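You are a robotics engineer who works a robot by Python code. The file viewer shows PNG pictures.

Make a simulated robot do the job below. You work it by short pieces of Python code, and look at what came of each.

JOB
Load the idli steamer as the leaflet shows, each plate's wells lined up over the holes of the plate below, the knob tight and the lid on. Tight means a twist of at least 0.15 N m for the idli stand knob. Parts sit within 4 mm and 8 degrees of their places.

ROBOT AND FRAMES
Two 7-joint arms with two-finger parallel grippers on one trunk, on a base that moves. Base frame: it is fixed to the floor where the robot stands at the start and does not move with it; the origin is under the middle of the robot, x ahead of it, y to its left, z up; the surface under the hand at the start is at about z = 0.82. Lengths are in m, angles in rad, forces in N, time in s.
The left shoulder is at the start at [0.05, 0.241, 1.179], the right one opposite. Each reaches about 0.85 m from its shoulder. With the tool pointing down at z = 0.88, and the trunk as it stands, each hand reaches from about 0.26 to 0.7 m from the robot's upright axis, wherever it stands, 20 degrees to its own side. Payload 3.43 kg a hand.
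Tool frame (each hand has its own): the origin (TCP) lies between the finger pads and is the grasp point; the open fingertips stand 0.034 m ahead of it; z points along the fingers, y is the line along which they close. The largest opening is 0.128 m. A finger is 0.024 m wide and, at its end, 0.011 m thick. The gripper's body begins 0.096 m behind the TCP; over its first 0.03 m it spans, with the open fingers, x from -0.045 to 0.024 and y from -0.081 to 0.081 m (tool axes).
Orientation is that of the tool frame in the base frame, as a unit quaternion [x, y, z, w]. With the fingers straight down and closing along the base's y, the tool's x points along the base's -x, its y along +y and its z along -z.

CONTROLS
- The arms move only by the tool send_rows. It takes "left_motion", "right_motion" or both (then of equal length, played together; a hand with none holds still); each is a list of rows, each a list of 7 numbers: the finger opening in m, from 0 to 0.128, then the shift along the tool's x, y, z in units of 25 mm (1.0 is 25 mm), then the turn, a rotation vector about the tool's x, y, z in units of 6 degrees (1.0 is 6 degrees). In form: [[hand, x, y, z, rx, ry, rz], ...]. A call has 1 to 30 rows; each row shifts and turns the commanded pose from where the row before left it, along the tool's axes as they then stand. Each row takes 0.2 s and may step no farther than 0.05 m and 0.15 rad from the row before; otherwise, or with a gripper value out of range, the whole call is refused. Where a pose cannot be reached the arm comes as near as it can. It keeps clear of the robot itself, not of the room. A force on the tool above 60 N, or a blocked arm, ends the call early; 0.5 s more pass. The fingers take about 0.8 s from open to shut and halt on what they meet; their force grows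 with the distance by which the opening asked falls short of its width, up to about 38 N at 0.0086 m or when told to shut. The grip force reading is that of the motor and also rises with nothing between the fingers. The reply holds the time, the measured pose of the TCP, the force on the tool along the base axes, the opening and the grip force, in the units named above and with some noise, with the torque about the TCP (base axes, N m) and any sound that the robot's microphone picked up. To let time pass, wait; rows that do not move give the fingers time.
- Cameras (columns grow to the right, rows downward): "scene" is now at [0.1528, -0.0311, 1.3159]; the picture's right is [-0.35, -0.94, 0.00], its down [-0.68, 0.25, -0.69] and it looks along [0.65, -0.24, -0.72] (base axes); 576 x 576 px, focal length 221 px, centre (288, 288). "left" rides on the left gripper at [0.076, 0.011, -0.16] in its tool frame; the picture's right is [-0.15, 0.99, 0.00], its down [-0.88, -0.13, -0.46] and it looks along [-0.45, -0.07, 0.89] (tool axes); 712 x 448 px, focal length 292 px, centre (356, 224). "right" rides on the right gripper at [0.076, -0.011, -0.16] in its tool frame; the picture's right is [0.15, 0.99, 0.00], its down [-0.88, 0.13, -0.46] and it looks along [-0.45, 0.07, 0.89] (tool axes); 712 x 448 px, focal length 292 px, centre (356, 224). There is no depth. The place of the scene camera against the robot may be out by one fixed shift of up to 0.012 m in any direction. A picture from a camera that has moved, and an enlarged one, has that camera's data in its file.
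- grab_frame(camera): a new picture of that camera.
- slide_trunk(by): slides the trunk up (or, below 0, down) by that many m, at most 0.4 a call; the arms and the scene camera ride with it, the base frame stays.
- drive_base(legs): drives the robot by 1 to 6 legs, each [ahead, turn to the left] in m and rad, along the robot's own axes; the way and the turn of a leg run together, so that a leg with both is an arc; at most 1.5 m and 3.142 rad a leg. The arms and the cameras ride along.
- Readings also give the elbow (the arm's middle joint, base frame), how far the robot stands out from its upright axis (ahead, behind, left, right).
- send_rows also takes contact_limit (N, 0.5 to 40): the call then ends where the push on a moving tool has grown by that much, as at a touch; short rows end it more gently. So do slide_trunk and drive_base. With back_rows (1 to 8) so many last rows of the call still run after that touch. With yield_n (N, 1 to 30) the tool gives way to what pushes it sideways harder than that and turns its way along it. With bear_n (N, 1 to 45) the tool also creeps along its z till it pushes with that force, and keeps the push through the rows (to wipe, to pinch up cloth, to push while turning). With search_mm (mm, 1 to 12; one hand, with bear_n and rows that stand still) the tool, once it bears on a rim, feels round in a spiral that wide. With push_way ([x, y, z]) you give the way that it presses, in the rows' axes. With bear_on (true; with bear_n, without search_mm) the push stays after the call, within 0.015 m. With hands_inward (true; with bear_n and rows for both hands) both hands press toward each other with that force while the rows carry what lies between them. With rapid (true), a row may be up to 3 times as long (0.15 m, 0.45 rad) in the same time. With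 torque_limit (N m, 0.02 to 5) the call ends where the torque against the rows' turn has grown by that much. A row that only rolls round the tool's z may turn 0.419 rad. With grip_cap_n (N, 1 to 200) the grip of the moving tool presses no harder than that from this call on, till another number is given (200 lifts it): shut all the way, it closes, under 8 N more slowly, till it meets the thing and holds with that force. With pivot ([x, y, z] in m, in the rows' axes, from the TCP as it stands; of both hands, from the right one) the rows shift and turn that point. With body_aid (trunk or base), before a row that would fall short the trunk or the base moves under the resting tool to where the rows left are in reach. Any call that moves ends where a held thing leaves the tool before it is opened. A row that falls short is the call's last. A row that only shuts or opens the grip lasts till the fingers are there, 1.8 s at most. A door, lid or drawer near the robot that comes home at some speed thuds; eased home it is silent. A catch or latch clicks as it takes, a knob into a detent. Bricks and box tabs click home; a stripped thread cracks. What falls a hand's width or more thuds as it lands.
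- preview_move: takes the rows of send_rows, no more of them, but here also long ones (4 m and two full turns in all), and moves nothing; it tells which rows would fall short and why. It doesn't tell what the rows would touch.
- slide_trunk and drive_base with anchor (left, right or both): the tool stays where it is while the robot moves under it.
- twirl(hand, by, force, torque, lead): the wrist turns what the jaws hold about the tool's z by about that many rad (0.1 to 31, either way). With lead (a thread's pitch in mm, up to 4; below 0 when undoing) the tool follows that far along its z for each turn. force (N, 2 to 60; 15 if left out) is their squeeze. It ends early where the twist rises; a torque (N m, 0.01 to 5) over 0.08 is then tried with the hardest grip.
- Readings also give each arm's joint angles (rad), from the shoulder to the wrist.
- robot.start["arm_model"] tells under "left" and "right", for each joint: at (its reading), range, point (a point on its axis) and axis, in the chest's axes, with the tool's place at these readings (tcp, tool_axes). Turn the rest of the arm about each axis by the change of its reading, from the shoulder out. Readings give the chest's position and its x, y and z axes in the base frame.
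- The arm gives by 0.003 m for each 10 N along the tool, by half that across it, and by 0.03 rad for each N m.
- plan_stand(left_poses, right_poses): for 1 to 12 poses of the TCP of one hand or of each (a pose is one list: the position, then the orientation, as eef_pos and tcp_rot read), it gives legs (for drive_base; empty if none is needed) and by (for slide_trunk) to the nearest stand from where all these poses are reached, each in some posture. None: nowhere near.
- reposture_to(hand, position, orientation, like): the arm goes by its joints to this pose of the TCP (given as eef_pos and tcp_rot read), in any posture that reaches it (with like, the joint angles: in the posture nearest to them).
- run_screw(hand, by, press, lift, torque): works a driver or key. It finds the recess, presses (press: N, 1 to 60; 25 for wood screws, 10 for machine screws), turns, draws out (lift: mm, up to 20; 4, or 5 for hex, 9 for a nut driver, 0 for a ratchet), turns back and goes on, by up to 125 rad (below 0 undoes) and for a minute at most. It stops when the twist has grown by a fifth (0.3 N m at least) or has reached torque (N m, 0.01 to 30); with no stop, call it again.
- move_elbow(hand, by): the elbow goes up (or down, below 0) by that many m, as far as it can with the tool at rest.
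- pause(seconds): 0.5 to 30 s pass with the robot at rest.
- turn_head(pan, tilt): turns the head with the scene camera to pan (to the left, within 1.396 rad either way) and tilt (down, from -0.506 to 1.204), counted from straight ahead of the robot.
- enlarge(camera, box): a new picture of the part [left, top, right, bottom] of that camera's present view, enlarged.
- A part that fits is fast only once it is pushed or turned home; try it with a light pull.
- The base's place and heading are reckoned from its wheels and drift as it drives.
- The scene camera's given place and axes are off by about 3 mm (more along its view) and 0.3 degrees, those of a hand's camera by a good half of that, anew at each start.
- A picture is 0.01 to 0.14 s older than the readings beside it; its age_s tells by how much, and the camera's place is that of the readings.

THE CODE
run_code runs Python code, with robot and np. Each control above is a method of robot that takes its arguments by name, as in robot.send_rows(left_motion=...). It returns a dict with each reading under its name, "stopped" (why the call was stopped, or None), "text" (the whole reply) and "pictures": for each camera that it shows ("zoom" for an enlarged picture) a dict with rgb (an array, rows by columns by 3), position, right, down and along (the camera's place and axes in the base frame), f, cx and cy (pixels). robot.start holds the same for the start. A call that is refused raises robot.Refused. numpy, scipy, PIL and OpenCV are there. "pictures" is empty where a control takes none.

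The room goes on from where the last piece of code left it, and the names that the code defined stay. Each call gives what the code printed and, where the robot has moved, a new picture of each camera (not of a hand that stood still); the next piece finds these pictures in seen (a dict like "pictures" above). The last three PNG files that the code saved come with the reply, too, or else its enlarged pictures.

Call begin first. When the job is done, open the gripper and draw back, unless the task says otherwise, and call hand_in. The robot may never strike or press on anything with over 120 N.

Request:
begin()

```text
The code runs in /workdir/runs/start0.
clock: 0.0
left_eef_pos: [0.2851, 0.109, 1.1605]
left_tcp_rot: [0.001, 1.0, 0.001, -0.001]
left_ft_force: [-0.4, -0.2, 0.3]
left_ft_torque: [0.0, -0.02, 0.02]
left_opening: 0.1283
left_finger_force: 0.0
left_joint angles: [1.997, 0.572, -1.216, 2.068, -0.948, 1.871, -1.482]
left_elbow: [0.2929, 0.3914, 1.2975]
right_eef_pos: [0.3319, -0.1672, 1.1527]
right_tcp_rot: [0.0, 1.0, 0.0, 0.0]
right_ft_force: [0.0, 0.0, -0.2]
right_ft_torque: [-0.01, -0.01, 0.04]
right_opening: 0.1281
right_finger_force: 0.1
right_joint angles: [1.841, 0.716, -1.134, 2.014, -1.082, 2.011, -1.686]
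right_elbow: [0.2835, -0.4296, 1.2547]
trunk travel left (down, up): [-0.35, 0.051]
robot x, y, heading: [0.0005, 0.0013, -0.002]
stands out: [0.378, 0.28, 0.459, 0.499]
chest position: [0.0007, -0.0003, 1.1795]
chest axes: [[1.0, 0.0, 0.0], [0.0, 1.0, 0.0], [0.0, 0.0, 1.0]]
head pan, tilt: [-0.36, 0.81]
at 0 s; pictures: scene, right, left
```

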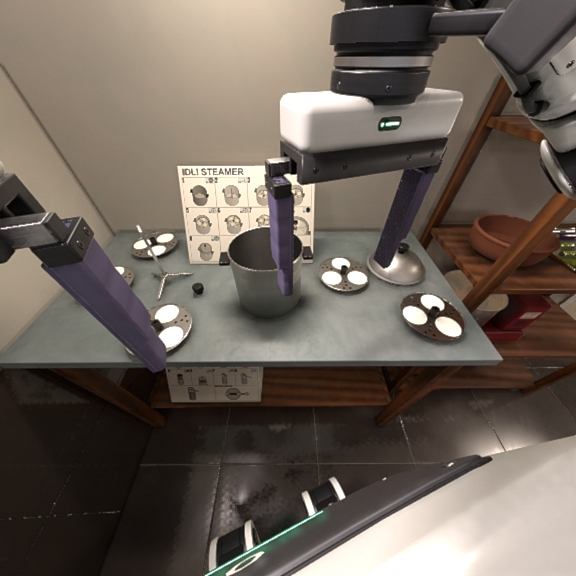

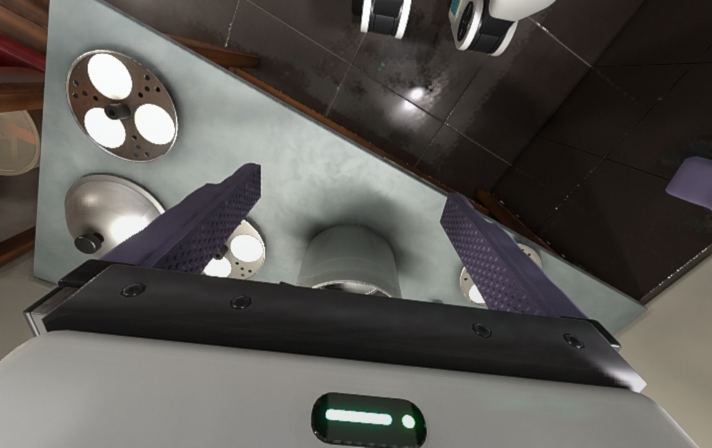

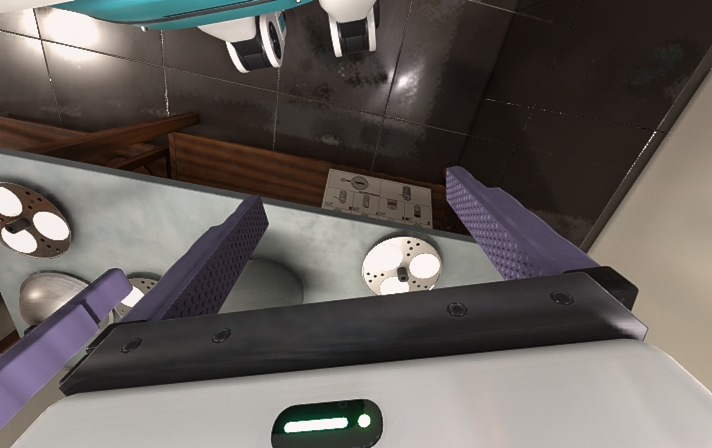

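```python
print(robot.start.keys())
r=robot.enlarge(camera='scene',box=[165,150,330,280])
r=robot.enlarge(camera='scene',box=[90,210,230,370])
r=robot.enlarge(camera='scene',box=[300,220,490,360])
print(robot.start['arm_model'])
```

```text
dict_keys(['stopped', 'text', 'clock', 'left_eef_pos', 'left_tcp_rot', 'left_ft_force', 'left_ft_torque', 'left_opening', 'left_finger_force', 'left_joint angles', 'left_elbow', 'right_eef_pos', 'right_tcp_rot', 'right_ft_force', 'right_ft_torque', 'right_opening', 'right_finger_force', 'right_joint angles', 'right_elbow', 'trunk travel left (down, up)', 'robot x, y, heading', 'stands out', 'chest position', 'chest axes', 'head pan, tilt', 'pictures', 'arm_model'])
{'left': {'at': [1.99735, 0.57194, -1.21684, 2.06787, -0.94824, 1.87082, -1.48144], 'range': [[-1.15192, 2.96706], [-0.40143, 2.56563], [-2.56563, 2.56563], [0.03491, 2.51327], [-2.86234, 2.86234], [-2.00713, 2.00713], [-3.00197, 3.00197]], 'point': [[0.05, 0.1767, 0.0], [0.05, 0.2411, 0.0], [0.1212, 0.2915, 0.0324], [0.2937, 0.3931, 0.1184], [0.302, 0.3038, 0.1579], [0.2847, 0.1097, 0.2183], [0.2847, 0.1097, 0.1633]], 'axis': [[0.0, -1.0, 0.0], [-0.4138, 0.0, 0.9104], [-0.7655, -0.5412, -0.3479], [0.5589, -0.2915, -0.7763], [0.0849, 0.9514, -0.2961], [0.996, -0.089, -0.0006], [0.0006, 0.0006, 1.0]], 'slides': [False, False, False, False, False, False, False], 'tcp': [0.2846, 0.1096, -0.0177], 'tool_axes': [[-1.0, -0.0002, 0.0006], [-0.0002, 1.0, -0.0006], [-0.0006, -0.0006, -1.0]]}, 'right': {'at': [1.8415, 0.71628, -1.13464, 2.01359, -1.0821, 2.00992, -1.68651], 'range': [[-1.15192, 2.96706], [-0.40143, 2.56563], [-2.56563, 2.56563], [0.03491, 2.51327], [-2.86234, 2.86234], [-2.00713, 2.00713], [-3.00197, 3.00197]], 'point': [[0.05, -0.1768, 0.0], [0.05, -0.2412, 0.0], [0.1176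, -0.3022, 0.0188], [0.2845, -0.431, 0.0739], [0.3116, -0.3507, 0.1232], [0.333, -0.1673, 0.2099], [0.333, -0.1673, 0.1549]], 'axis': [[0.0, -1.0, 0.0], [0.2674, 0.0, -0.9636], [0.7268, -0.6566, 0.2017], [-0.5097, -0.3186, 0.7992], [0.1047, 0.899, 0.4252], [-0.9933, 0.1156, 0.0001], [-0.0001, 0.0, -1.0]], 'slides': [False, False, False, False, False, False, False], 'tcp': [0.333, -0.1673, -0.0261], 'tool_axes': [[-1.0, 0.0001, 0.0001], [0.0001, 1.0, 0.0], [-0.0001, 0.0, -1.0]]}}
at 0 s; pictures: 002_zoom.png, 003_zoom.png, 004_zoom.png
```

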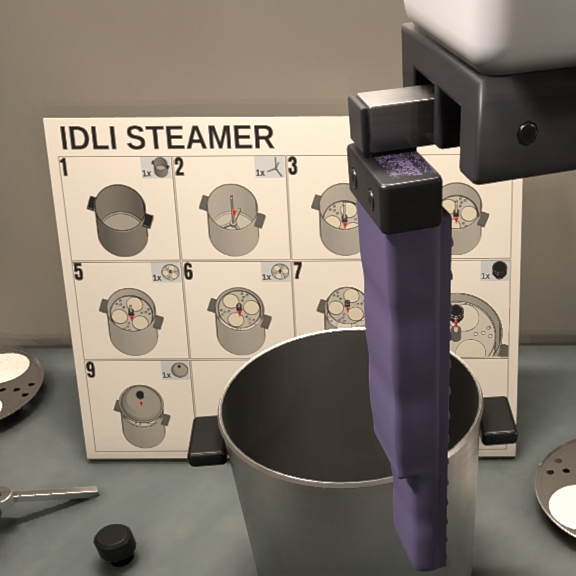

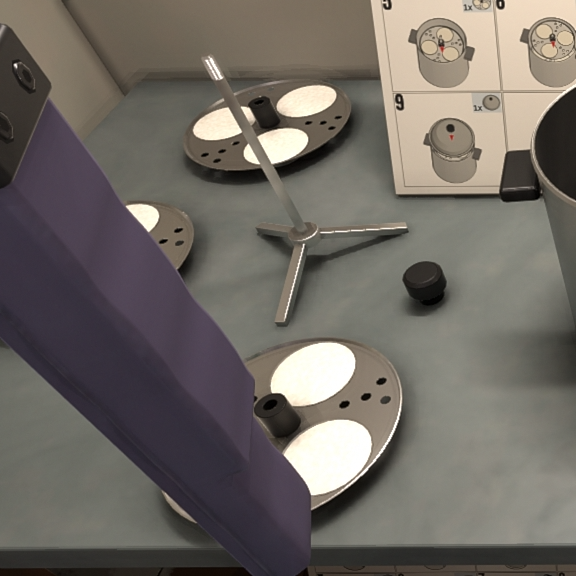

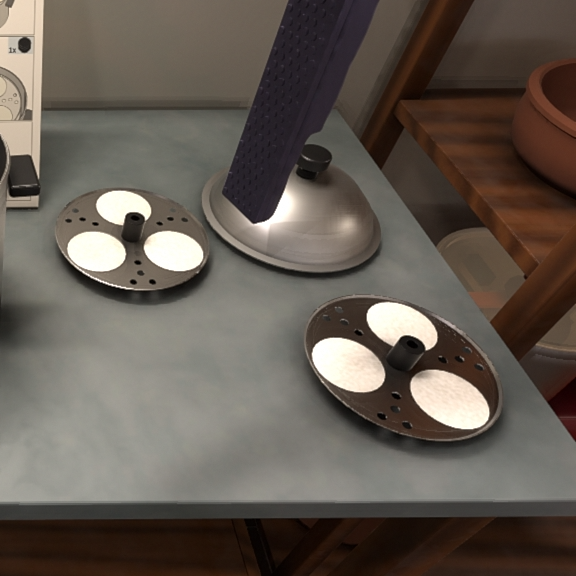

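```python
from scipy.spatial.transform import Rotation as Rot
from PIL import Image, ImageDraw
import cv2, json, math
np.set_printoptions(precision=4,suppress=True)
S=dict(robot.start)
def upd(r):
    for k,v in r.items():
        if k not in('pictures',): S[k]=v
    return r
def pose(h): return np.array(S[h+'_eef_pos'],float), Rot.from_quat(S[h+'_tcp_rot'])
def ray(p,u,v):
    d=np.array(p['along'])+np.array(p['right'])*(u-p['cx'])/p['f']+np.array(p['down'])*(v-p['cy'])/p['f']
    return np.array(p['position'],float),d/np.linalg.norm(d)
def onz(p,u,v,z):
    o,d=ray(p,u,v); return o+d*(z-o[2])/d[2]
def proj(p,X):
    X=np.asarray(X,float); d=X-np.array(p['position'])
    a=d@np.array(p['along'])
    return np.stack([p['cx']+p['f']*(d@np.array(p['right']))/a,p['cy']+p['f']*(d@np.array(p['down']))/a],-1)
def tri(obs):
    A=np.zeros((3,3));b=np.zeros(3)
    for p,u,v in obs:
        o,d=ray(p,u,v);M=np.eye(3)-np.outer(d,d);A+=M;b+=M@o
    X=np.linalg.solve(A,b)
    res=[np.linalg.norm(np.cross(X-ray(p,u,v)[0],ray(p,u,v)[1])) for p,u,v in obs]
    return X,np.array(res)
def down(yaw):  # tool down; yaw about base z, 0 = closing along base y
    return Rot.from_euler('z',yaw)*Rot.from_quat([0,1,0,0])
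def mkrows(p0,R0,p1,R1,op,step=0.03,rstep=0.12,n=None):
    rv=(R0.inv()*R1).as_rotvec()
    if n is None: n=max(1,int(np.ceil(max(np.linalg.norm(p1-p0)/step,np.linalg.norm(rv)/rstep))))
    rows=[];R=R0
    dR=Rot.from_rotvec(rv/n)
    for i in range(n):
        s=R.inv().apply((p1-p0)/n)/0.025
        rows.append([float(op)]+list(map(float,s))+list(map(float,np.degrees(rv/n)/6)))
        R=R*dR
    return rows
OP={'left':0.128,'right':0.128}
def brief(h):
    p,R=pose(h)
    z=R.apply([0,0,1]);x=R.apply([-1,0,0])
    print(h,'pos',p,'z',z,'yaw %.1f'%np.degrees(np.arctan2(x[1],x[0])),'F',S[h+'_ft_force'],'T',S[h+'_ft_torque'],'op',S[h+'_opening'],'ff',S[h+'_finger_force'],'stop:',S.get('stopped'))
def move(h,p1=None,R1=None,op=None,step=0.03,rstep=0.12,quiet=False,tail=0,**kw):
    p0,R0=pose(h)
    p1=p0 if p1 is None else np.array(p1,float); R1=R0 if R1 is None else R1
    if op is not None: OP[h]=op
    rows=mkrows(p0,R0,p1,R1,OP[h],step,rstep)+[[OP[h],0,0,0,0,0,0]]*tail
    for i in range(0,len(rows),30):
        r=upd(robot.send_rows(**{h+'_motion':rows[i:i+30]},**kw))
        if r['stopped']: break
    if not quiet: brief(h)
    return r
sc=robot.start['pictures']['scene']
print({k:v for k,v in sc.items() if k!='rgb'})
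for n,(u,v) in dict(FL=(0,365),FR=(502,360),BR=(418,232),BL=(120,231),pot=(270,298),knob=(198,292),stand=(164,278),p1=(158,330),p2=(155,247),p3=(344,278),p4=(433,320),lid=(396,268),leafL=(190,265),leafR=(313,265)).items():
    print(n,onz(sc,u,v,0.82))
```

```text
{'position': array([ 0.1528, -0.0311,  1.3159]), 'right': array([-0.352, -0.936,  0.   ]), 'down': array([-0.6777,  0.2549, -0.6898]), 'along': array([ 0.6456, -0.2428, -0.724 ]), 'f': 221.3, 'cx': 288.0, 'cy': 288.0, 'age_s': 0.043}
FL [0.5993 0.5162 0.82  ]
FR [ 0.1971 -0.5879  0.82  ]
BR [ 0.7036 -0.8047  0.82  ]
BL [1.1398 0.3339 0.82  ]
pot [ 0.5754 -0.133   0.82  ]
knob [0.6757 0.0648 0.82  ]
stand [0.778  0.1623 0.82  ]
p1 [0.5726 0.1751 0.82  ]
p2 [0.9702 0.1956 0.82  ]
p3 [ 0.5731 -0.3827  0.82  ]
p4 [ 0.3436 -0.5243  0.82  ]
lid [ 0.5538 -0.5727  0.82  ]
leafL [0.8156 0.0793 0.82  ]
leafR [ 0.6669 -0.3162  0.82  ]
at 0 s; pictures: none, as the robot has not moved
```

```python
move('left',[0.25,0.36,1.16],down(0))
move('right',[0.20,-0.40,1.15],down(0))
print(S['left_elbow'],S['right_elbow'],S['stands out'])
r=robot.enlarge(camera='scene',box=[172,160,322,275])
r=robot.enlarge(camera='scene',box=[70,210,230,370])
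```

```text
left pos [0.2539 0.3411 1.1597] z [-0.002 -0.002 -1.   ] yaw -0.1 F [0.0, -0.3, -0.3] T [0.02, 0.02, 0.0] op 0.1283 ff 0.0 stop: None
right pos [ 0.2392 -0.3322  1.1508] z [-0.     0.002 -1.   ] yaw 0.1 F [-0.1, 0.3, -0.2] T [-0.01, -0.01, 0.05] op 0.1281 ff 0.0 stop: None
[0.0769, 0.5419, 1.2589] [0.0758, -0.5416, 1.2467] [0.301, 0.28, 0.608, 0.609]
at 4 s; pictures: scene, right, left, 007_zoom.png, 008_zoom.png
```

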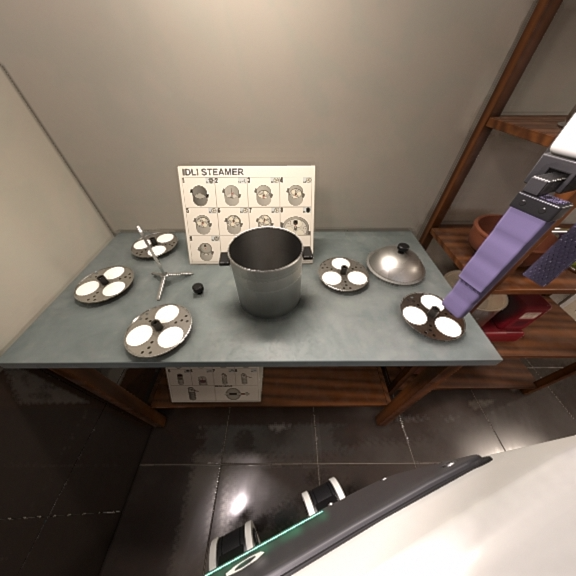

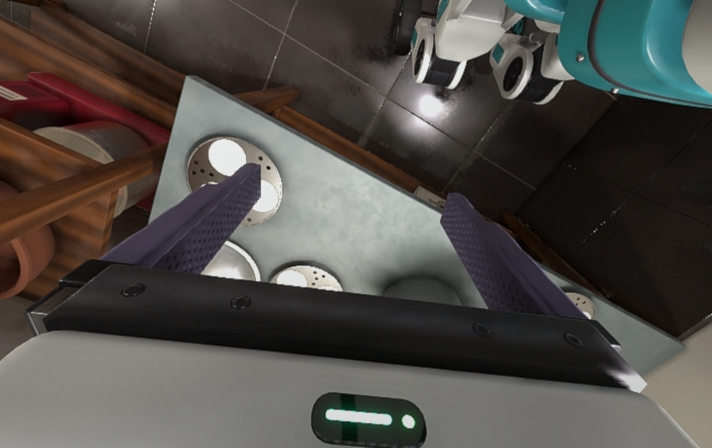

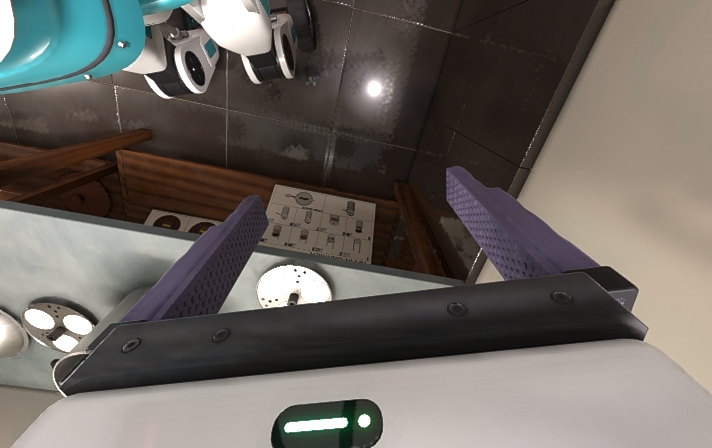

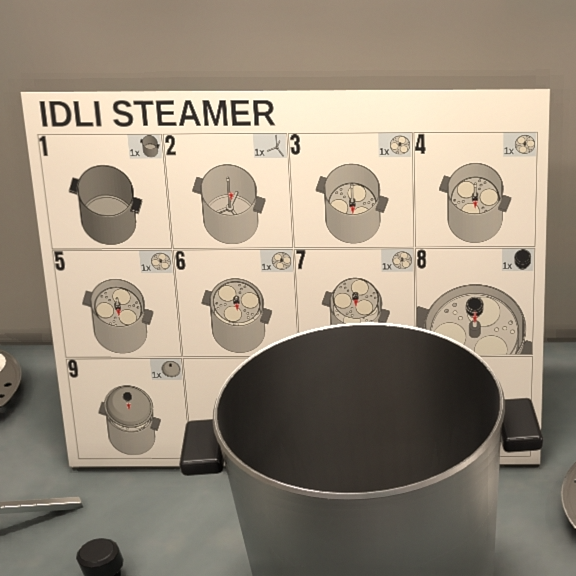

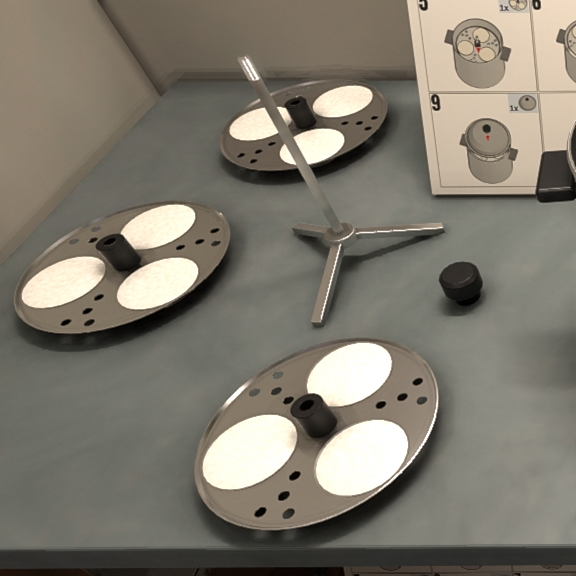

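```python
r=robot.enlarge(camera='scene',box=[180,172,250,242])
r=robot.enlarge(camera='scene',box=[246,172,316,242])
r=robot.enlarge(camera='scene',box=[184,205,254,275])
print(S['text'])
```

```text
clock: 4.4
left_eef_pos: [0.2538, 0.3414, 1.1595]
left_tcp_rot: [0.0, 1.0, -0.001, -0.001]
left_ft_force: [0.0, -0.3, -0.2]
left_ft_torque: [0.01, -0.01, 0.01]
left_opening: 0.1283
left_finger_force: 0.1
left_joint angles: [2.946, 1.36, -2.182, 2.197, -0.899, 2.011, -2.234]
left_elbow: [0.0769, 0.5419, 1.2589]
right_eef_pos: [0.2392, -0.3322, 1.1508]
right_tcp_rot: [-0.001, 1.0, 0.001, 0.0]
right_ft_force: [-0.1, 0.3, -0.2]
right_ft_torque: [-0.01, -0.01, 0.05]
right_opening: 0.1281
right_finger_force: 0.0
right_joint angles: [2.946, 1.395, -2.154, 2.267, -0.871, 2.011, -2.176]
right_elbow: [0.0758, -0.5416, 1.2467]
right hand out of reach, approached as far as the arm can: row 7 (row 7: joint 1, 6 at its end (1 is at the shoulder); short by 0.017 m and 0.0 rad)
right joints allow a turn about the tool's z of: [5.061, -0.698]
trunk travel left (down, up): [-0.35, 0.051]
robot x, y, heading: [0.0005, 0.0013, -0.002]
stands out: [0.301, 0.28, 0.608, 0.609]
chest position: [0.0003, -0.0002, 1.1795]
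chest axes: [[1.0, 0.0, -0.0001], [0.0, 1.0, -0.0002], [0.0001, 0.0002, 1.0]]
head pan, tilt: [-0.36, 0.81]
at 4 s; pictures: 010_zoom.png, 011_zoom.png, 012_zoom.png
```

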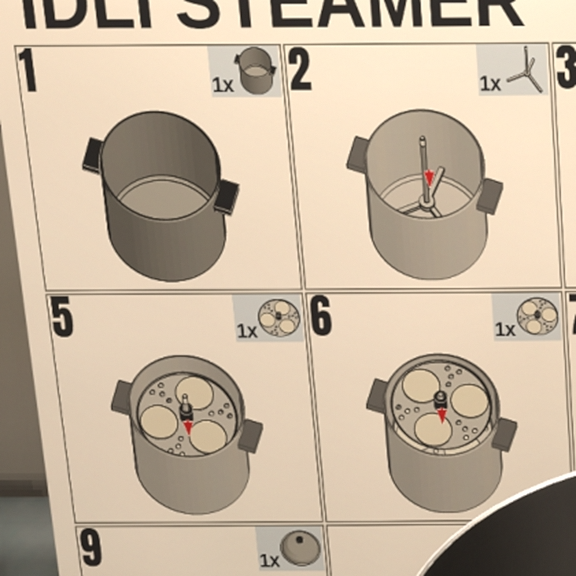

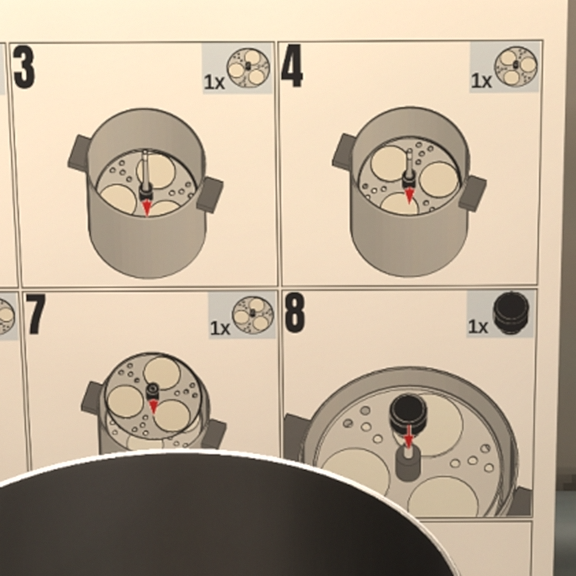

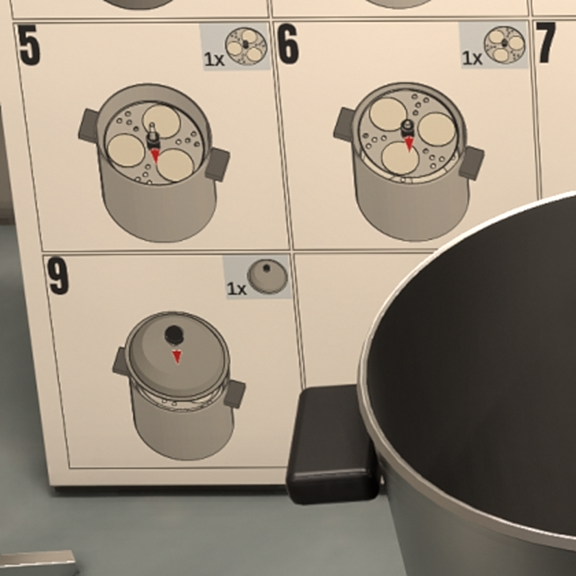

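```python
P={}
P['s0']=seen['scene']
def save(p,name): Image.fromarray(np.asarray(p['rgb'],np.uint8)).save(name)
def grab(c):
    r=robot.grab_frame(camera=c); return r['pictures'][c]
def zoom(c,box):
    r=robot.enlarge(camera=c,box=[int(b) for b in box]); return r['pictures']['zoom']
upd(robot.turn_head(pan=0.7,tilt=0.7)); P['sl']=grab('scene'); save(P['sl'],'a.png')
upd(robot.turn_head(pan=-1.2,tilt=0.7)); P['sr']=grab('scene'); save(P['sr'],'b.png')
upd(robot.turn_head(pan=-0.1,tilt=1.2))
```

```text
at 10 s; pictures: scene, a.png, b.png
```

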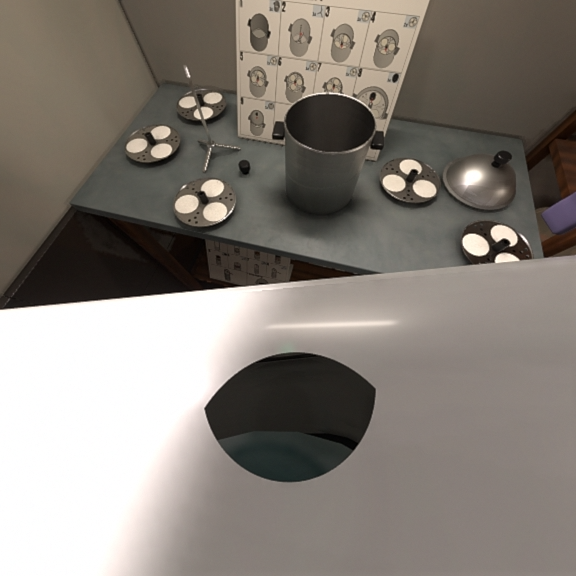

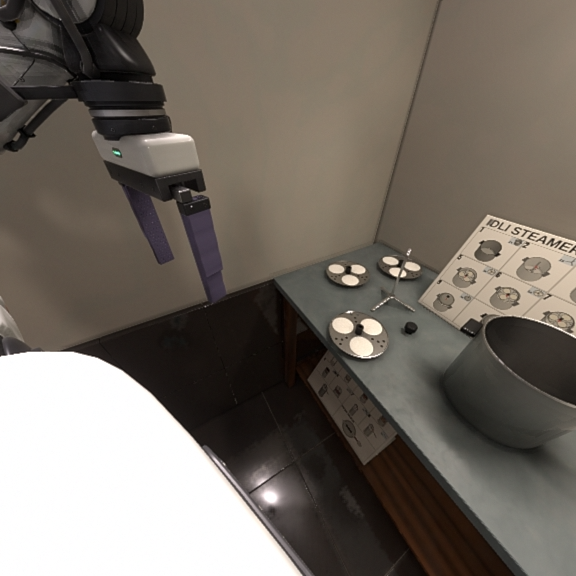

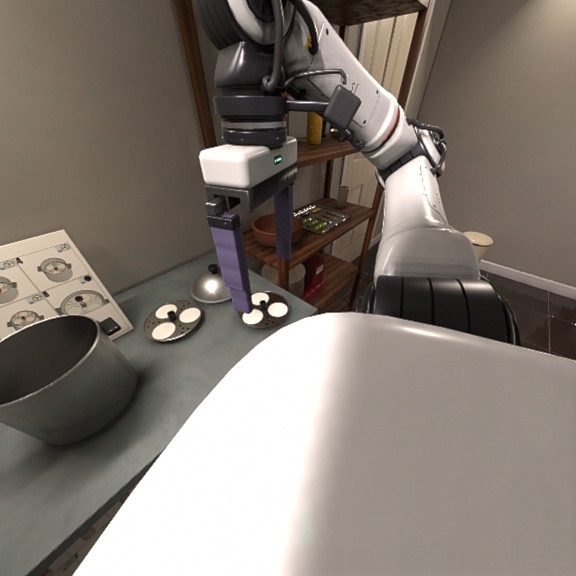

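```python
P['sd']=seen['scene']
for k in ['s0','sl','sr','sd']: print(k,P[k]['position'],P[k]['along'])
TH=-0.349
def T(X): return Rot.from_euler('z',-TH).apply(X)
print('wall floor',T(onz(P['sl'],62,348,0)),T(onz(P['sl'],270,280,0)))
print('table FL',tri([(P['sl'],275,278),(P['sd'],72,204),(P['s0'],-1,365)]))
print('table FR',tri([(P['s0'],502,360),(P['sr'],318,310)]))
print('rod top',tri([(P['sl'],409,249),(P['sd'],187,66),(P['s0'],138,226)]))
print('leg floor',T(onz(P['s0'],160,426,0)),T(onz(P['s0'],380,425,0)),T(onz(P['sl'],289,387,0)))
print('base front',T(onz(P['s0'],325,480,0.1)),T(onz(P['s0'],230,525,0.1)))
AM=robot.start['arm_model']
def fk(h,q,full=False):
    m=AM[h]; R=Rot.identity(); t=np.zeros(3); pts=[];axs=[]
    for i in range(7):
        p=np.array(m['point'][i]);a=np.array(m['axis'][i]);a=a/np.linalg.norm(a)
        pts.append(R.apply(p)+t);axs.append(R.apply(a))
        Ri=Rot.from_rotvec(a*(q[i]-m['at'][i]))
        t=t+R.apply(p-Ri.apply(p)); R=R*Ri
    tcp=R.apply(m['tcp'])+t
    Rt=R*Rot.from_matrix(np.array(m['tool_axes']).T)
    return (tcp,Rt,np.array(pts),np.array(axs)) if full else (tcp,Rt)
for h in ['left','right']:
    p,R=fk(h,S[h+'_joint angles']); print(p+S['chest position'],R.as_quat(),S[h+'_eef_pos'])
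```

```text
s0 [ 0.1529 -0.0309  1.3165] [ 0.6456 -0.243  -0.724 ]
sl [0.142  0.0607 1.3267] [ 0.5857  0.4932 -0.6432]
sr [ 0.1041 -0.0877  1.3267] [ 0.2776 -0.7135 -0.6434]
sd [ 0.1299 -0.006   1.2871] [ 0.3601 -0.0364 -0.9322]
wall floor [-0.8082  1.6987  0.    ] [0.8085 1.6671 0.    ]
table FL (array([0.5934, 0.5064, 0.8351]), array([0.0066, 0.0019, 0.0048]))
table FR (array([ 0.1948, -0.5773,  0.8279]), array([0.0023, 0.0023]))
rod top (array([0.7647, 0.1498, 1.0163]), array([0.0017, 0.0022, 0.0023]))
leg floor [0.4331 0.6797 0.    ] [ 0.4255 -0.4555  0.    ] [0.4387 0.6602 0.    ]
base front [ 0.2093 -0.1315  0.1   ] [0.0855 0.2417 0.1   ]
[0.2533 0.3404 1.1595] [-0.0004  1.     -0.0006 -0.0009] [0.2537, 0.3412, 1.1598]
[ 0.2387 -0.3337  1.1505] [-0.      1.     -0.0004 -0.0001] [0.2393, -0.3323, 1.1509]
at 10 s; pictures: none, as the robot has not moved
```

```python
upd(robot.turn_head(pan=-0.349,tilt=0.85))
pr=grab('right');pl=grab('left')
save(pr,'a.png');save(pl,'b.png')
for z in [0.05,0.15,0.25]:
    print(z,[onz(pr,u,v,z) for u,v in [(412,60),(445,88),(495,60),(525,103),(400,30),(565,50),(600,92),(700,105)]])
    print(z,[onz(pl,u,v,z) for u,v in [(280,82),(310,30),(180,96),(145,40),(100,78),(0,90)]])
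print(tri([(pl,118,151),(P['s0'],166,405)]))
print([T(onz(pl,u,v,0.2)) for u,v in [(118,151),(390,198)]])
```

```text
0.05 [array([ 0.0841, -0.1431,  0.05  ]), array([0.1586, 0.0068, 0.05  ]), array([0.0386, 0.1658, 0.05  ]), array([0.1647, 0.3384, 0.05  ]), array([-0.002, -0.208,  0.05 ]), array([-0.0303,  0.4111,  0.05  ]), array([0.0836, 0.6139, 0.05  ]), array([0.0696, 1.0349, 0.05  ])]
0.05 [array([0.1566, 0.0519, 0.05  ]), array([0.0068, 0.2051, 0.05  ]), array([ 0.1472, -0.3565,  0.05  ]), array([-0.052 , -0.4053,  0.05  ]), array([ 0.0407, -0.6381,  0.05  ]), array([ 0.0225, -1.0534,  0.05  ])]
0.15 [array([ 0.0903, -0.1591,  0.15  ]), array([ 0.1589, -0.0211,  0.15  ]), array([0.0484, 0.1253, 0.15  ]), array([0.1645, 0.2843, 0.15  ]), array([ 0.011 , -0.2188,  0.15  ]), array([-0.015 ,  0.3511,  0.15  ]), array([0.0899, 0.5378, 0.15  ]), array([0.077 , 0.9254, 0.15  ])]
0.15 [array([0.1582, 0.0755, 0.15  ]), array([0.0201, 0.2166, 0.15  ]), array([ 0.1495, -0.3008,  0.15  ]), array([-0.034 , -0.3458,  0.15  ]), array([ 0.0514, -0.5602,  0.15  ]), array([ 0.0346, -0.9428,  0.15  ])]
0.25 [array([ 0.0965, -0.175 ,  0.25  ]), array([ 0.1592, -0.0489,  0.25  ]), array([0.0583, 0.0849, 0.25  ]), array([0.1644, 0.2301, 0.25  ]), array([ 0.0241, -0.2296,  0.25  ]), array([0.0003, 0.2912, 0.25  ]), array([0.0961, 0.4618, 0.25  ]), array([0.0844, 0.8159, 0.25  ])]
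0.25 [array([0.1597, 0.099 , 0.25  ]), array([0.0334, 0.2281, 0.25  ]), array([ 0.1518, -0.2451,  0.25  ]), array([-0.0161, -0.2862,  0.25  ]), array([ 0.062 , -0.4823,  0.25  ]), array([ 0.0466, -0.8322,  0.25  ])]
(array([0.2435, 0.0837, 1.0236]), array([0.0368, 0.0368]))
[array([ 0.4823, -0.4503,  0.2   ]), array([0.4596, 0.617 , 0.2   ])]
at 11 s; pictures: scene, a.png, b.png
```

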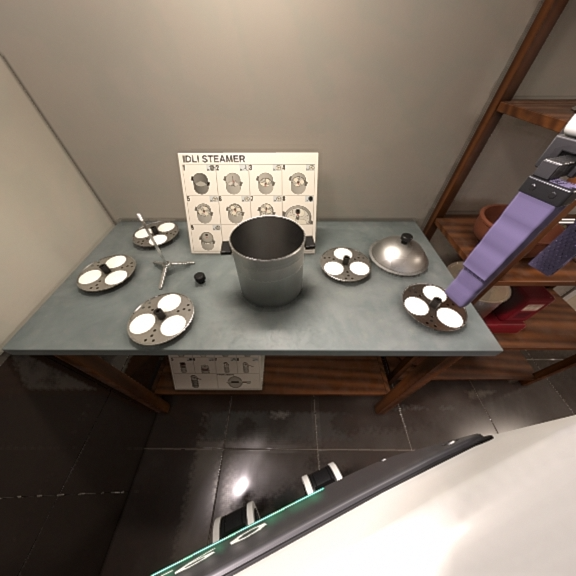

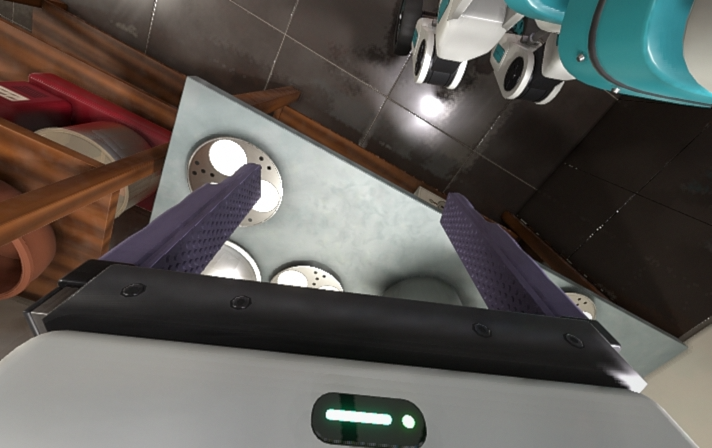

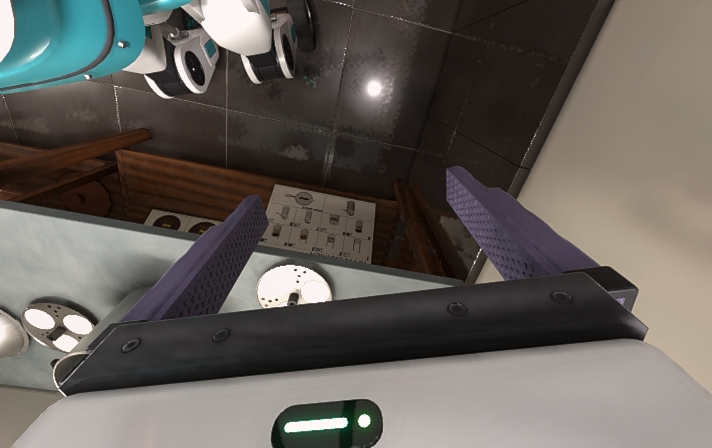

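```python
ps=seen['scene']
print(T(onz(ps,533,380,0.0)))
for (u,v) in [(576,200),(470,310)]:
    o,d=ray(P['s0'],u,v); print([T(o+d*t) for t in (0.7,0.8,0.9,1.0)])
for (u,v) in [(0,222),(165,155)]:
    o,d=ray(pr,u,v); print([T(o+d*t) for t in (0.4,0.5,0.6,0.7)])
z=zoom('left',[255,175,385,270])
```

```text
[ 0.5968 -1.3946  0.    ]
[array([ 0.5537, -0.5206,  1.1302]), array([ 0.6108, -0.5982,  1.1036]), array([ 0.6678, -0.6759,  1.077 ]), array([ 0.7249, -0.7536,  1.0504])]
[array([ 0.4825, -0.4237,  0.8894]), array([ 0.5294, -0.4876,  0.8283]), array([ 0.5763, -0.5514,  0.7673]), array([ 0.6232, -0.6153,  0.7063])]
[array([ 0.5177, -0.4856,  1.083 ]), array([ 0.5795, -0.5401,  1.0264]), array([ 0.6414, -0.5946,  0.9698]), array([ 0.7033, -0.6491,  0.9133])]
[array([ 0.4434, -0.4184,  0.9818]), array([ 0.4867, -0.4561,  0.9   ]), array([ 0.53  , -0.4939,  0.8181]), array([ 0.5733, -0.5316,  0.7362])]
at 11 s; pictures: 023_zoom.png
```

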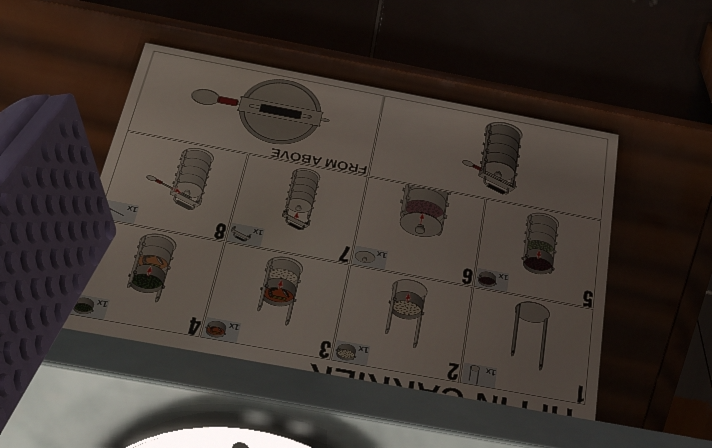

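```python
r=upd(robot.drive_base(legs=[[0.14,0],[0,-0.347]]))
print(r['text'])
upd(robot.turn_head(pan=0.0,tilt=0.85))
z=zoom('scene',[190,130,390,330])
```

```text
clock: 13.8
left_eef_pos: [0.491, 0.2362, 1.1607]
left_tcp_rot: [0.169, 0.986, 0.0, 0.0]
left_ft_force: [0.9, 0.0, 0.5]
left_ft_torque: [-0.01, -0.01, 0.05]
left_opening: 0.1283
left_finger_force: 0.1
left_joint angles: [2.946, 1.36, -2.178, 2.197, -0.897, 2.012, -2.232]
left_elbow: [0.3905, 0.4846, 1.256]
right_eef_pos: [0.2531, -0.394, 1.1523]
right_tcp_rot: [0.169, 0.986, 0.0, 0.001]
right_ft_force: [-0.3, 0.3, -0.8]
right_ft_torque: [0.0, -0.03, -0.01]
right_opening: 0.1281
right_finger_force: 0.2
right_joint angles: [2.944, 1.393, -2.149, 2.267, -0.871, 2.011, -2.173]
right_elbow: [0.0274, -0.5403, 1.2456]
trunk travel left (down, up): [-0.351, 0.05]
robot x, y, heading: [0.1385, -0.0005, -0.343]
stands out: [0.301, 0.28, 0.608, 0.609]
chest position: [0.1383, -0.0013, 1.1792]
chest axes: [[0.9428, -0.3334, 0.0001], [0.3334, 0.9428, -0.0001], [-0.0001, 0.0001, 1.0]]
head pan, tilt: [-0.351, 0.848]
at 15 s; pictures: scene, right, left, 026_zoom.png
```

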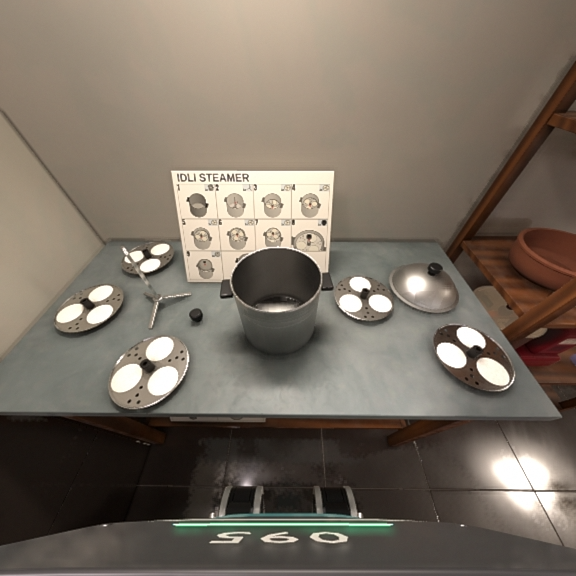

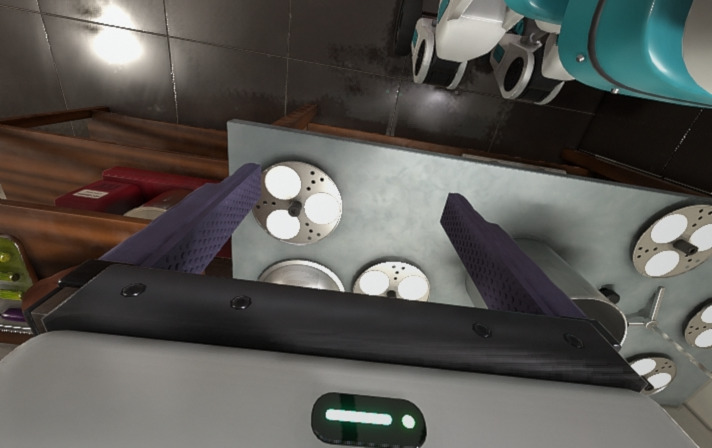

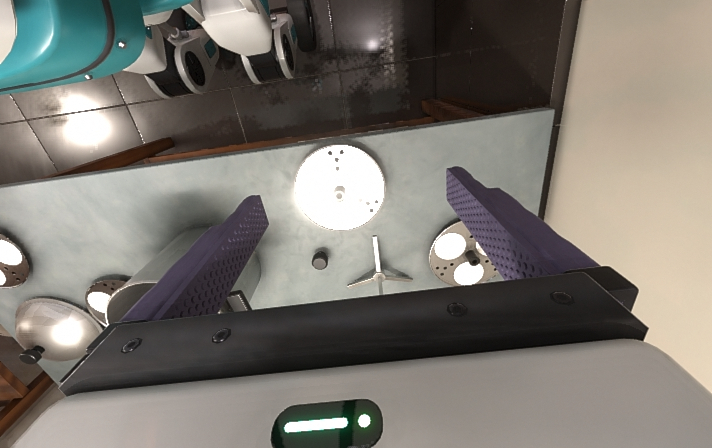

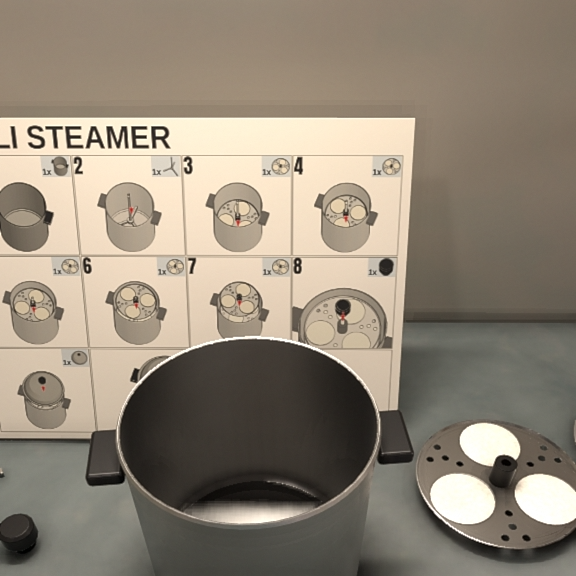

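```python
RW=Rot.from_euler('z',0.349)
def cw(p):
    q=dict(p)
    for k in('position','right','down','along'): q[k]=RW.apply(np.array(p[k],float))
    return q
def pose(h): return RW.apply(np.array(S[h+'_eef_pos'],float)), RW*Rot.from_quat(S[h+'_tcp_rot'])
def force(h): return RW.apply(np.array(S[h+'_ft_force'],float))
def torque(h): return RW.apply(np.array(S[h+'_ft_torque'],float))
def grab(c): return cw(robot.grab_frame(camera=c)['pictures'][c])
def zoom(c,box): return cw(robot.enlarge(camera=c,box=[int(round(b)) for b in box])['pictures']['zoom'])
def brief(h):
    p,R=pose(h)
    z=R.apply([0,0,1]);y=R.apply([0,1,0])
    print(h,'pos',p,'z',z,'yaw %.1f'%np.degrees(np.arctan2(-y[0],y[1])),'F',force(h).round(1),'T',torque(h).round(2),'op',S[h+'_opening'],'ff',S[h+'_finger_force'],'stop:',S.get('stopped'))
    for l in S['text'].split('\n'):
        if 'out of reach' in l or 'sound' in l or 'heard' in l or 'short' in l: print('  !!',l)
def chest():
    return RW.apply(S['chest position']), RW*Rot.from_matrix(np.array(S['chest axes']).T)
for k in list(P): P[k]=cw(P[k])
P['s1']=cw(seen['scene']);P['l1']=cw(seen['left']);P['r1']=cw(seen['right'])
def repost(h,p,R,like=None):
    kw={} if like is None else dict(like=[float(x) for x in like])
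    r=upd(robot.reposture_to(hand=h,position=list(map(float,RW.inv().apply(p))),orientation=list(map(float,(RW.inv()*R).as_quat())),**kw)); brief(h); return r
def preview(h,p1,R1):
    p0,R0=pose(h); rows=mkrows(p0,R0,np.array(p1,float),R1,OP[h],n=20)
    r=robot.preview_move(**{h+'_motion':rows}); print(r['text'])
def ik(h,p,R,q0=None,ch=None,iters=150,margin=0.03):
    cp,cR=chest() if ch is None else ch
    pt=cR.inv().apply(np.array(p)-cp);Rt=cR.inv()*R
    q=np.array(S[h+'_joint angles'] if q0 is None else q0,float)
    rg=np.array(AM[h]['range']);lo=rg[:,0]+margin;hi=rg[:,1]-margin;mid=rg.mean(1)
    for it in range(iters):
        t,Rc,pts,axs=fk(h,q,True)
        e=np.r_[pt-t,0.3*(Rt*Rc.inv()).as_rotvec()]
        if np.linalg.norm(e)<2e-4 and it>3: break
        J=np.vstack([np.cross(axs,t-pts).T,0.3*axs.T])
        free=np.ones(7,bool)
        for _ in range(3):
            Jf=J*free
            dq=Jf.T@np.linalg.solve(Jf@Jf.T+1e-4*np.eye(6),e)
            bad=((q<=lo+1e-6)&(dq<0))|((q>=hi-1e-6)&(dq>0))
            if not bad.any(): break
            free&=~bad
        dq*=min(1,0.2/np.abs(dq).max()); q=np.clip(q+dq,lo,hi)
    return q,np.linalg.norm(e),cR.apply(pts[3])+cp
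print(chest()[0],pose('left')[0],pose('right')[0])
s1,l1,r1=P['s1'],P['l1'],P['r1']
print('knob',tri([(s1,195.5,313),(l1,320,262)]))
print('p1 hub',tri([(s1,146,363),(l1,340,194)]))
print('standhub',tri([(s1,157,297),(l1,379,275)]))
print('p5 hub',tri([(s1,85,301),(l1,475,260)]))
print('p4 hub',tri([(s1,478,349),(r1,294,209)]))
print('lid knob',tri([(s1,436,267),(l1,30,356)]))
print('rod top',tri([(s1,124,249),(P['s0'],138,226)]))
print('FR corner',tri([(s1,563,417),(r1,227,122)]))
```

```text
[0.1305 0.046  1.1792] [0.3808 0.3896 1.1606] [ 0.3725 -0.2839  1.1522]
knob (array([0.6112, 0.2847, 0.8516]), array([0.0035, 0.0035]))
p1 hub (array([0.4754, 0.3466, 0.862 ]), array([0.0027, 0.0027]))
standhub (array([0.6513, 0.3941, 0.8626]), array([0.0016, 0.0016]))
p5 hub (array([0.6384, 0.5752, 0.8634]), array([0.0035, 0.0035]))
p4 hub (array([ 0.5104, -0.3682,  0.8595]), array([0.0001, 0.0001]))
lid knob (array([ 0.7292, -0.3495,  0.9028]), array([0.002, 0.002]))
rod top (array([0.6383, 0.3819, 1.0304]), array([0.0008, 0.0008]))
FR corner (array([ 0.3895, -0.4875,  0.8238]), array([0.0025, 0.0025]))
at 15 s; pictures: none, as the robot has not moved
```

```python
move('left',[0.52,0.35,1.12],down(0))
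P['l2']=grab('left'); save(P['l2'],'a.png')
move('left',[0.63,0.33,1.12],down(0))
P['l3']=grab('left')
print(S['left_joint angles'])
P['l3z']=zoom('left',[280,130,480,270]); save(P['l3z'],'b.png')
```

```text
left pos [0.5203 0.3503 1.1185] z [-0.0027  0.0036 -1.    ] yaw -0.0 F [0.1 0.6 0.6] T [0.04 0.01 0.01] op 0.1283 ff 0.0 stop: None
left pos [0.628  0.3291 1.1197] z [-0.0027  0.0036 -1.    ] yaw -0.0 F [-0.1  0.2  0. ] T [-0.01  0.01 -0.02] op 0.1283 ff 0.3 stop: None
[2.238, 0.733, -2.033, 1.44, -1.1, 1.651, -2.539]
at 18 s; pictures: scene, left, a.png, b.png
```

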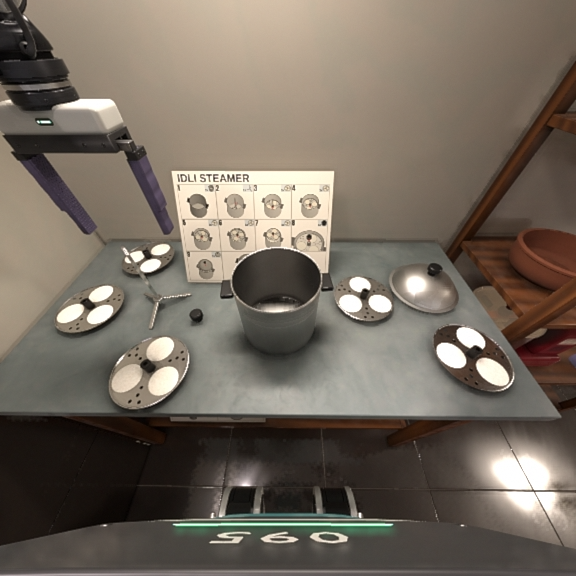

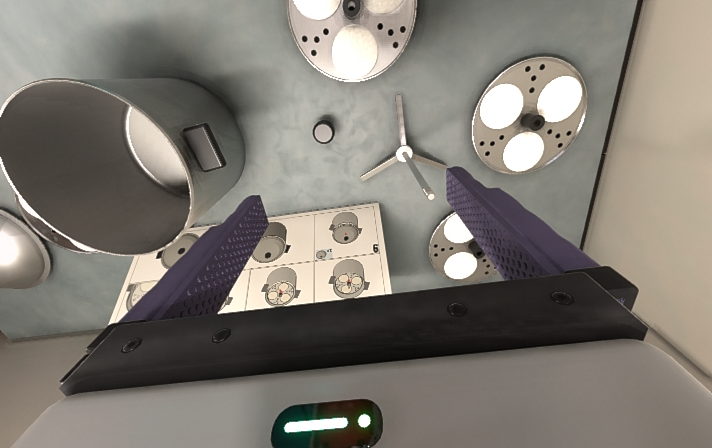

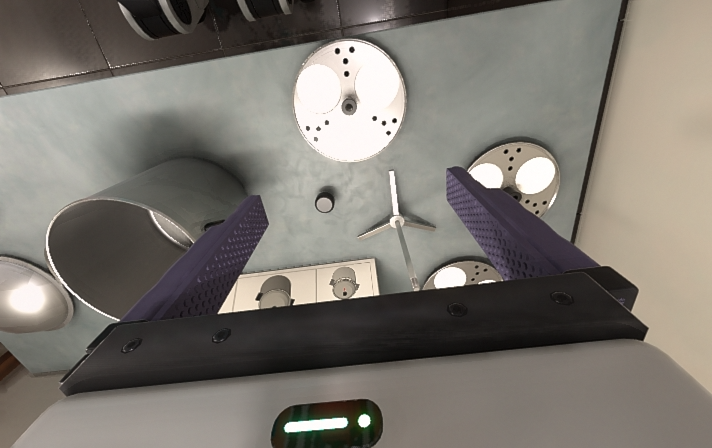

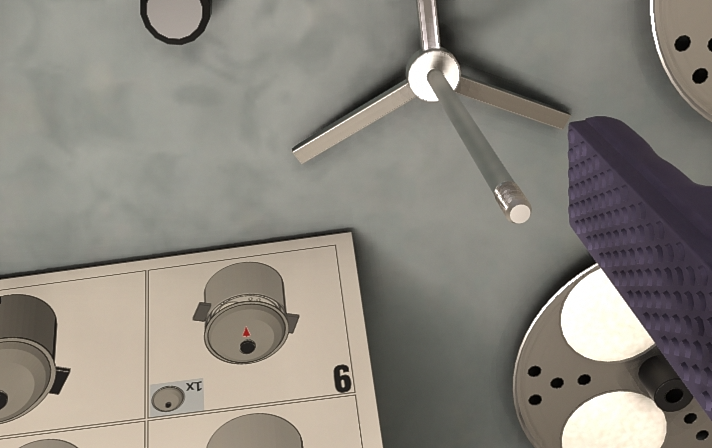

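```python
P['l3s']=zoom('left',[290,85,490,211]); save(P['l3s'],'a.png')
move('left',[0.63,0.44,1.12],down(0))
P['l4']=grab('left')
P['l4s']=zoom('left',[190,85,390,211]); save(P['l4s'],'b.png')
P['s1s']=zoom('scene',[115,240,211,336]); save(P['s1s'],'c.png')
```

```text
left pos [0.631  0.442  1.1202] z [-0.0002 -0.0102 -0.9999] yaw -0.0 F [-0.7 -0.2 -0.4] T [-0.01  0.03  0.02] op 0.1283 ff 0.0 stop: None
at 19 s; pictures: scene, left, a.png, b.png, c.png
```

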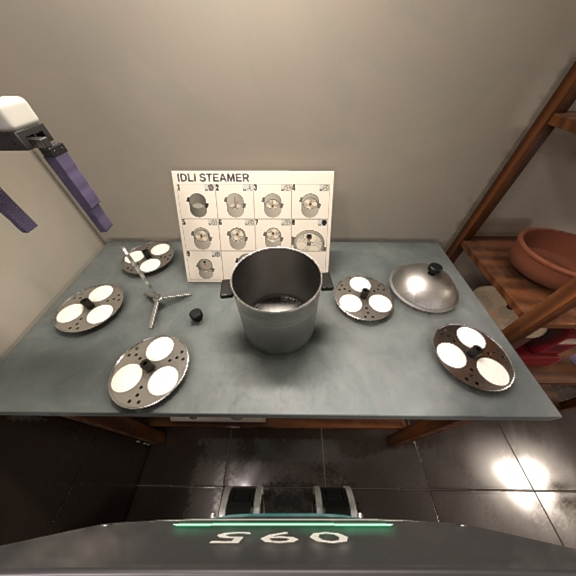

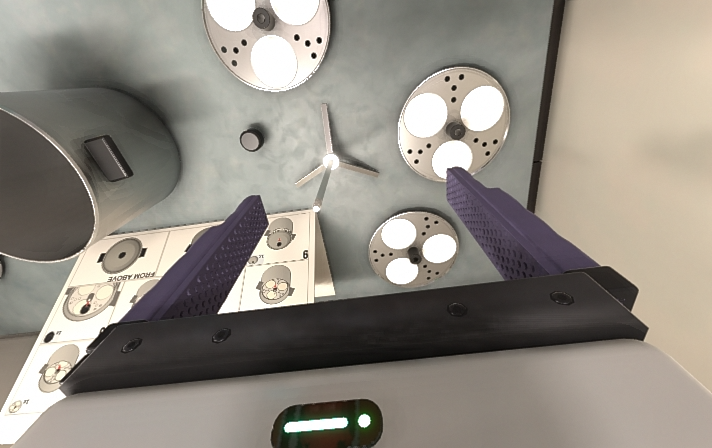

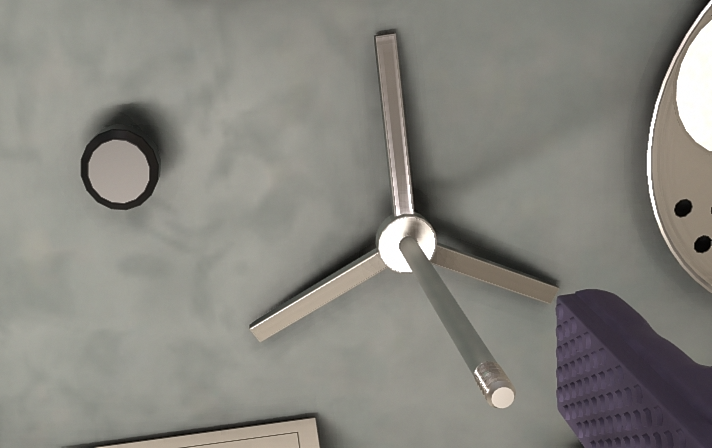

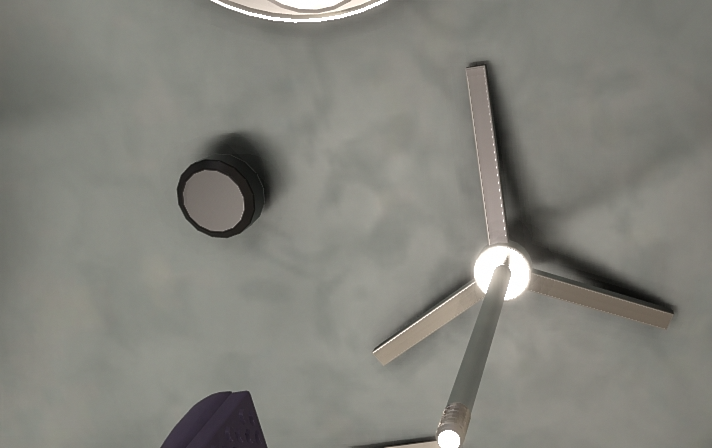

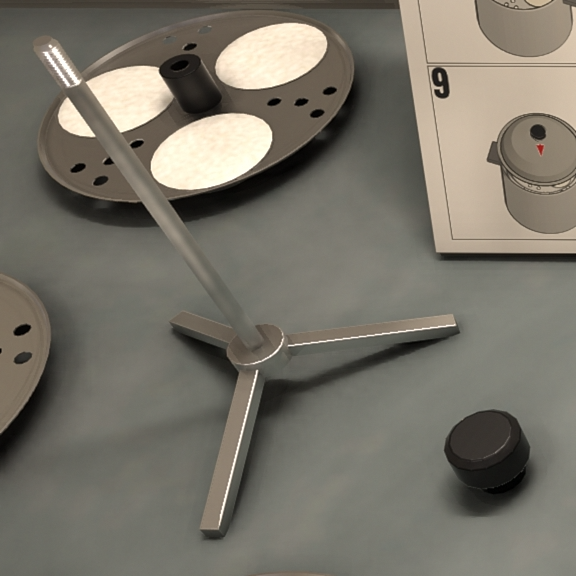

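```python
a,b,c=P['l3s'],P['l4s'],P['s1s']
for n,pa,pb,pc in [('rodtop',(502.5,397.5),(448.5,439.5),(44,42)),('hubtop',(406.5,244),(501.5,273),(256,343)),('leg1',(385,35),(476,67),(211,529)),('leg2',(255,334),(378,359),(455,319)),('leg3',(555,295),(671,321),(175,316)),('knobtop',(118,171),(213,200),(484,435))]:
    print(n,tri([(a,*pa),(b,*pb)]),tri([(a,*pa),(b,*pb),(c,*pc)]),tri([(a,*pa),(c,*pc)])[0])
def settle(t=0.6): upd(robot.pause(seconds=t))
z=zoom('left',[40,215,190,330]); 
im=Image.fromarray(z['rgb']).rotate(180); im.save('a.png')
```

```text
rodtop (array([0.664 , 0.3958, 1.0222]), array([0.0003, 0.0003])) (array([0.6619, 0.3973, 1.0214]), array([0.0025, 0.003 , 0.0054])) [0.6616 0.3986 1.0196]
hubtop (array([0.6643, 0.3954, 0.8509]), array([0.0003, 0.0003])) (array([0.6617, 0.3969, 0.8524]), array([0.0025, 0.0027, 0.0051])) [0.6608 0.3977 0.8515]
leg1 (array([0.586 , 0.3967, 0.8212]), array([0.0002, 0.0002])) (array([0.5839, 0.3982, 0.8222]), array([0.0024, 0.0026, 0.005 ])) [0.583  0.3991 0.8214]
leg2 (array([0.703 , 0.3273, 0.823 ]), array([0.0006, 0.0006])) (array([0.7003, 0.329 , 0.8243]), array([0.0023, 0.003 , 0.0051])) [0.6991 0.3296 0.8236]
leg3 (array([0.7052, 0.4643, 0.8203]), array([0.0002, 0.0002])) (array([0.7022, 0.4655, 0.8225]), array([0.0027, 0.0027, 0.0053])) [0.7015 0.4665 0.8214]
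knobtop (array([0.6187, 0.2825, 0.8462]), array([0.0003, 0.0003])) (array([0.6166, 0.2842, 0.8467]), array([0.0023, 0.0026, 0.0049])) [0.6157 0.2848 0.8459]
at 19 s; pictures: a.png
```

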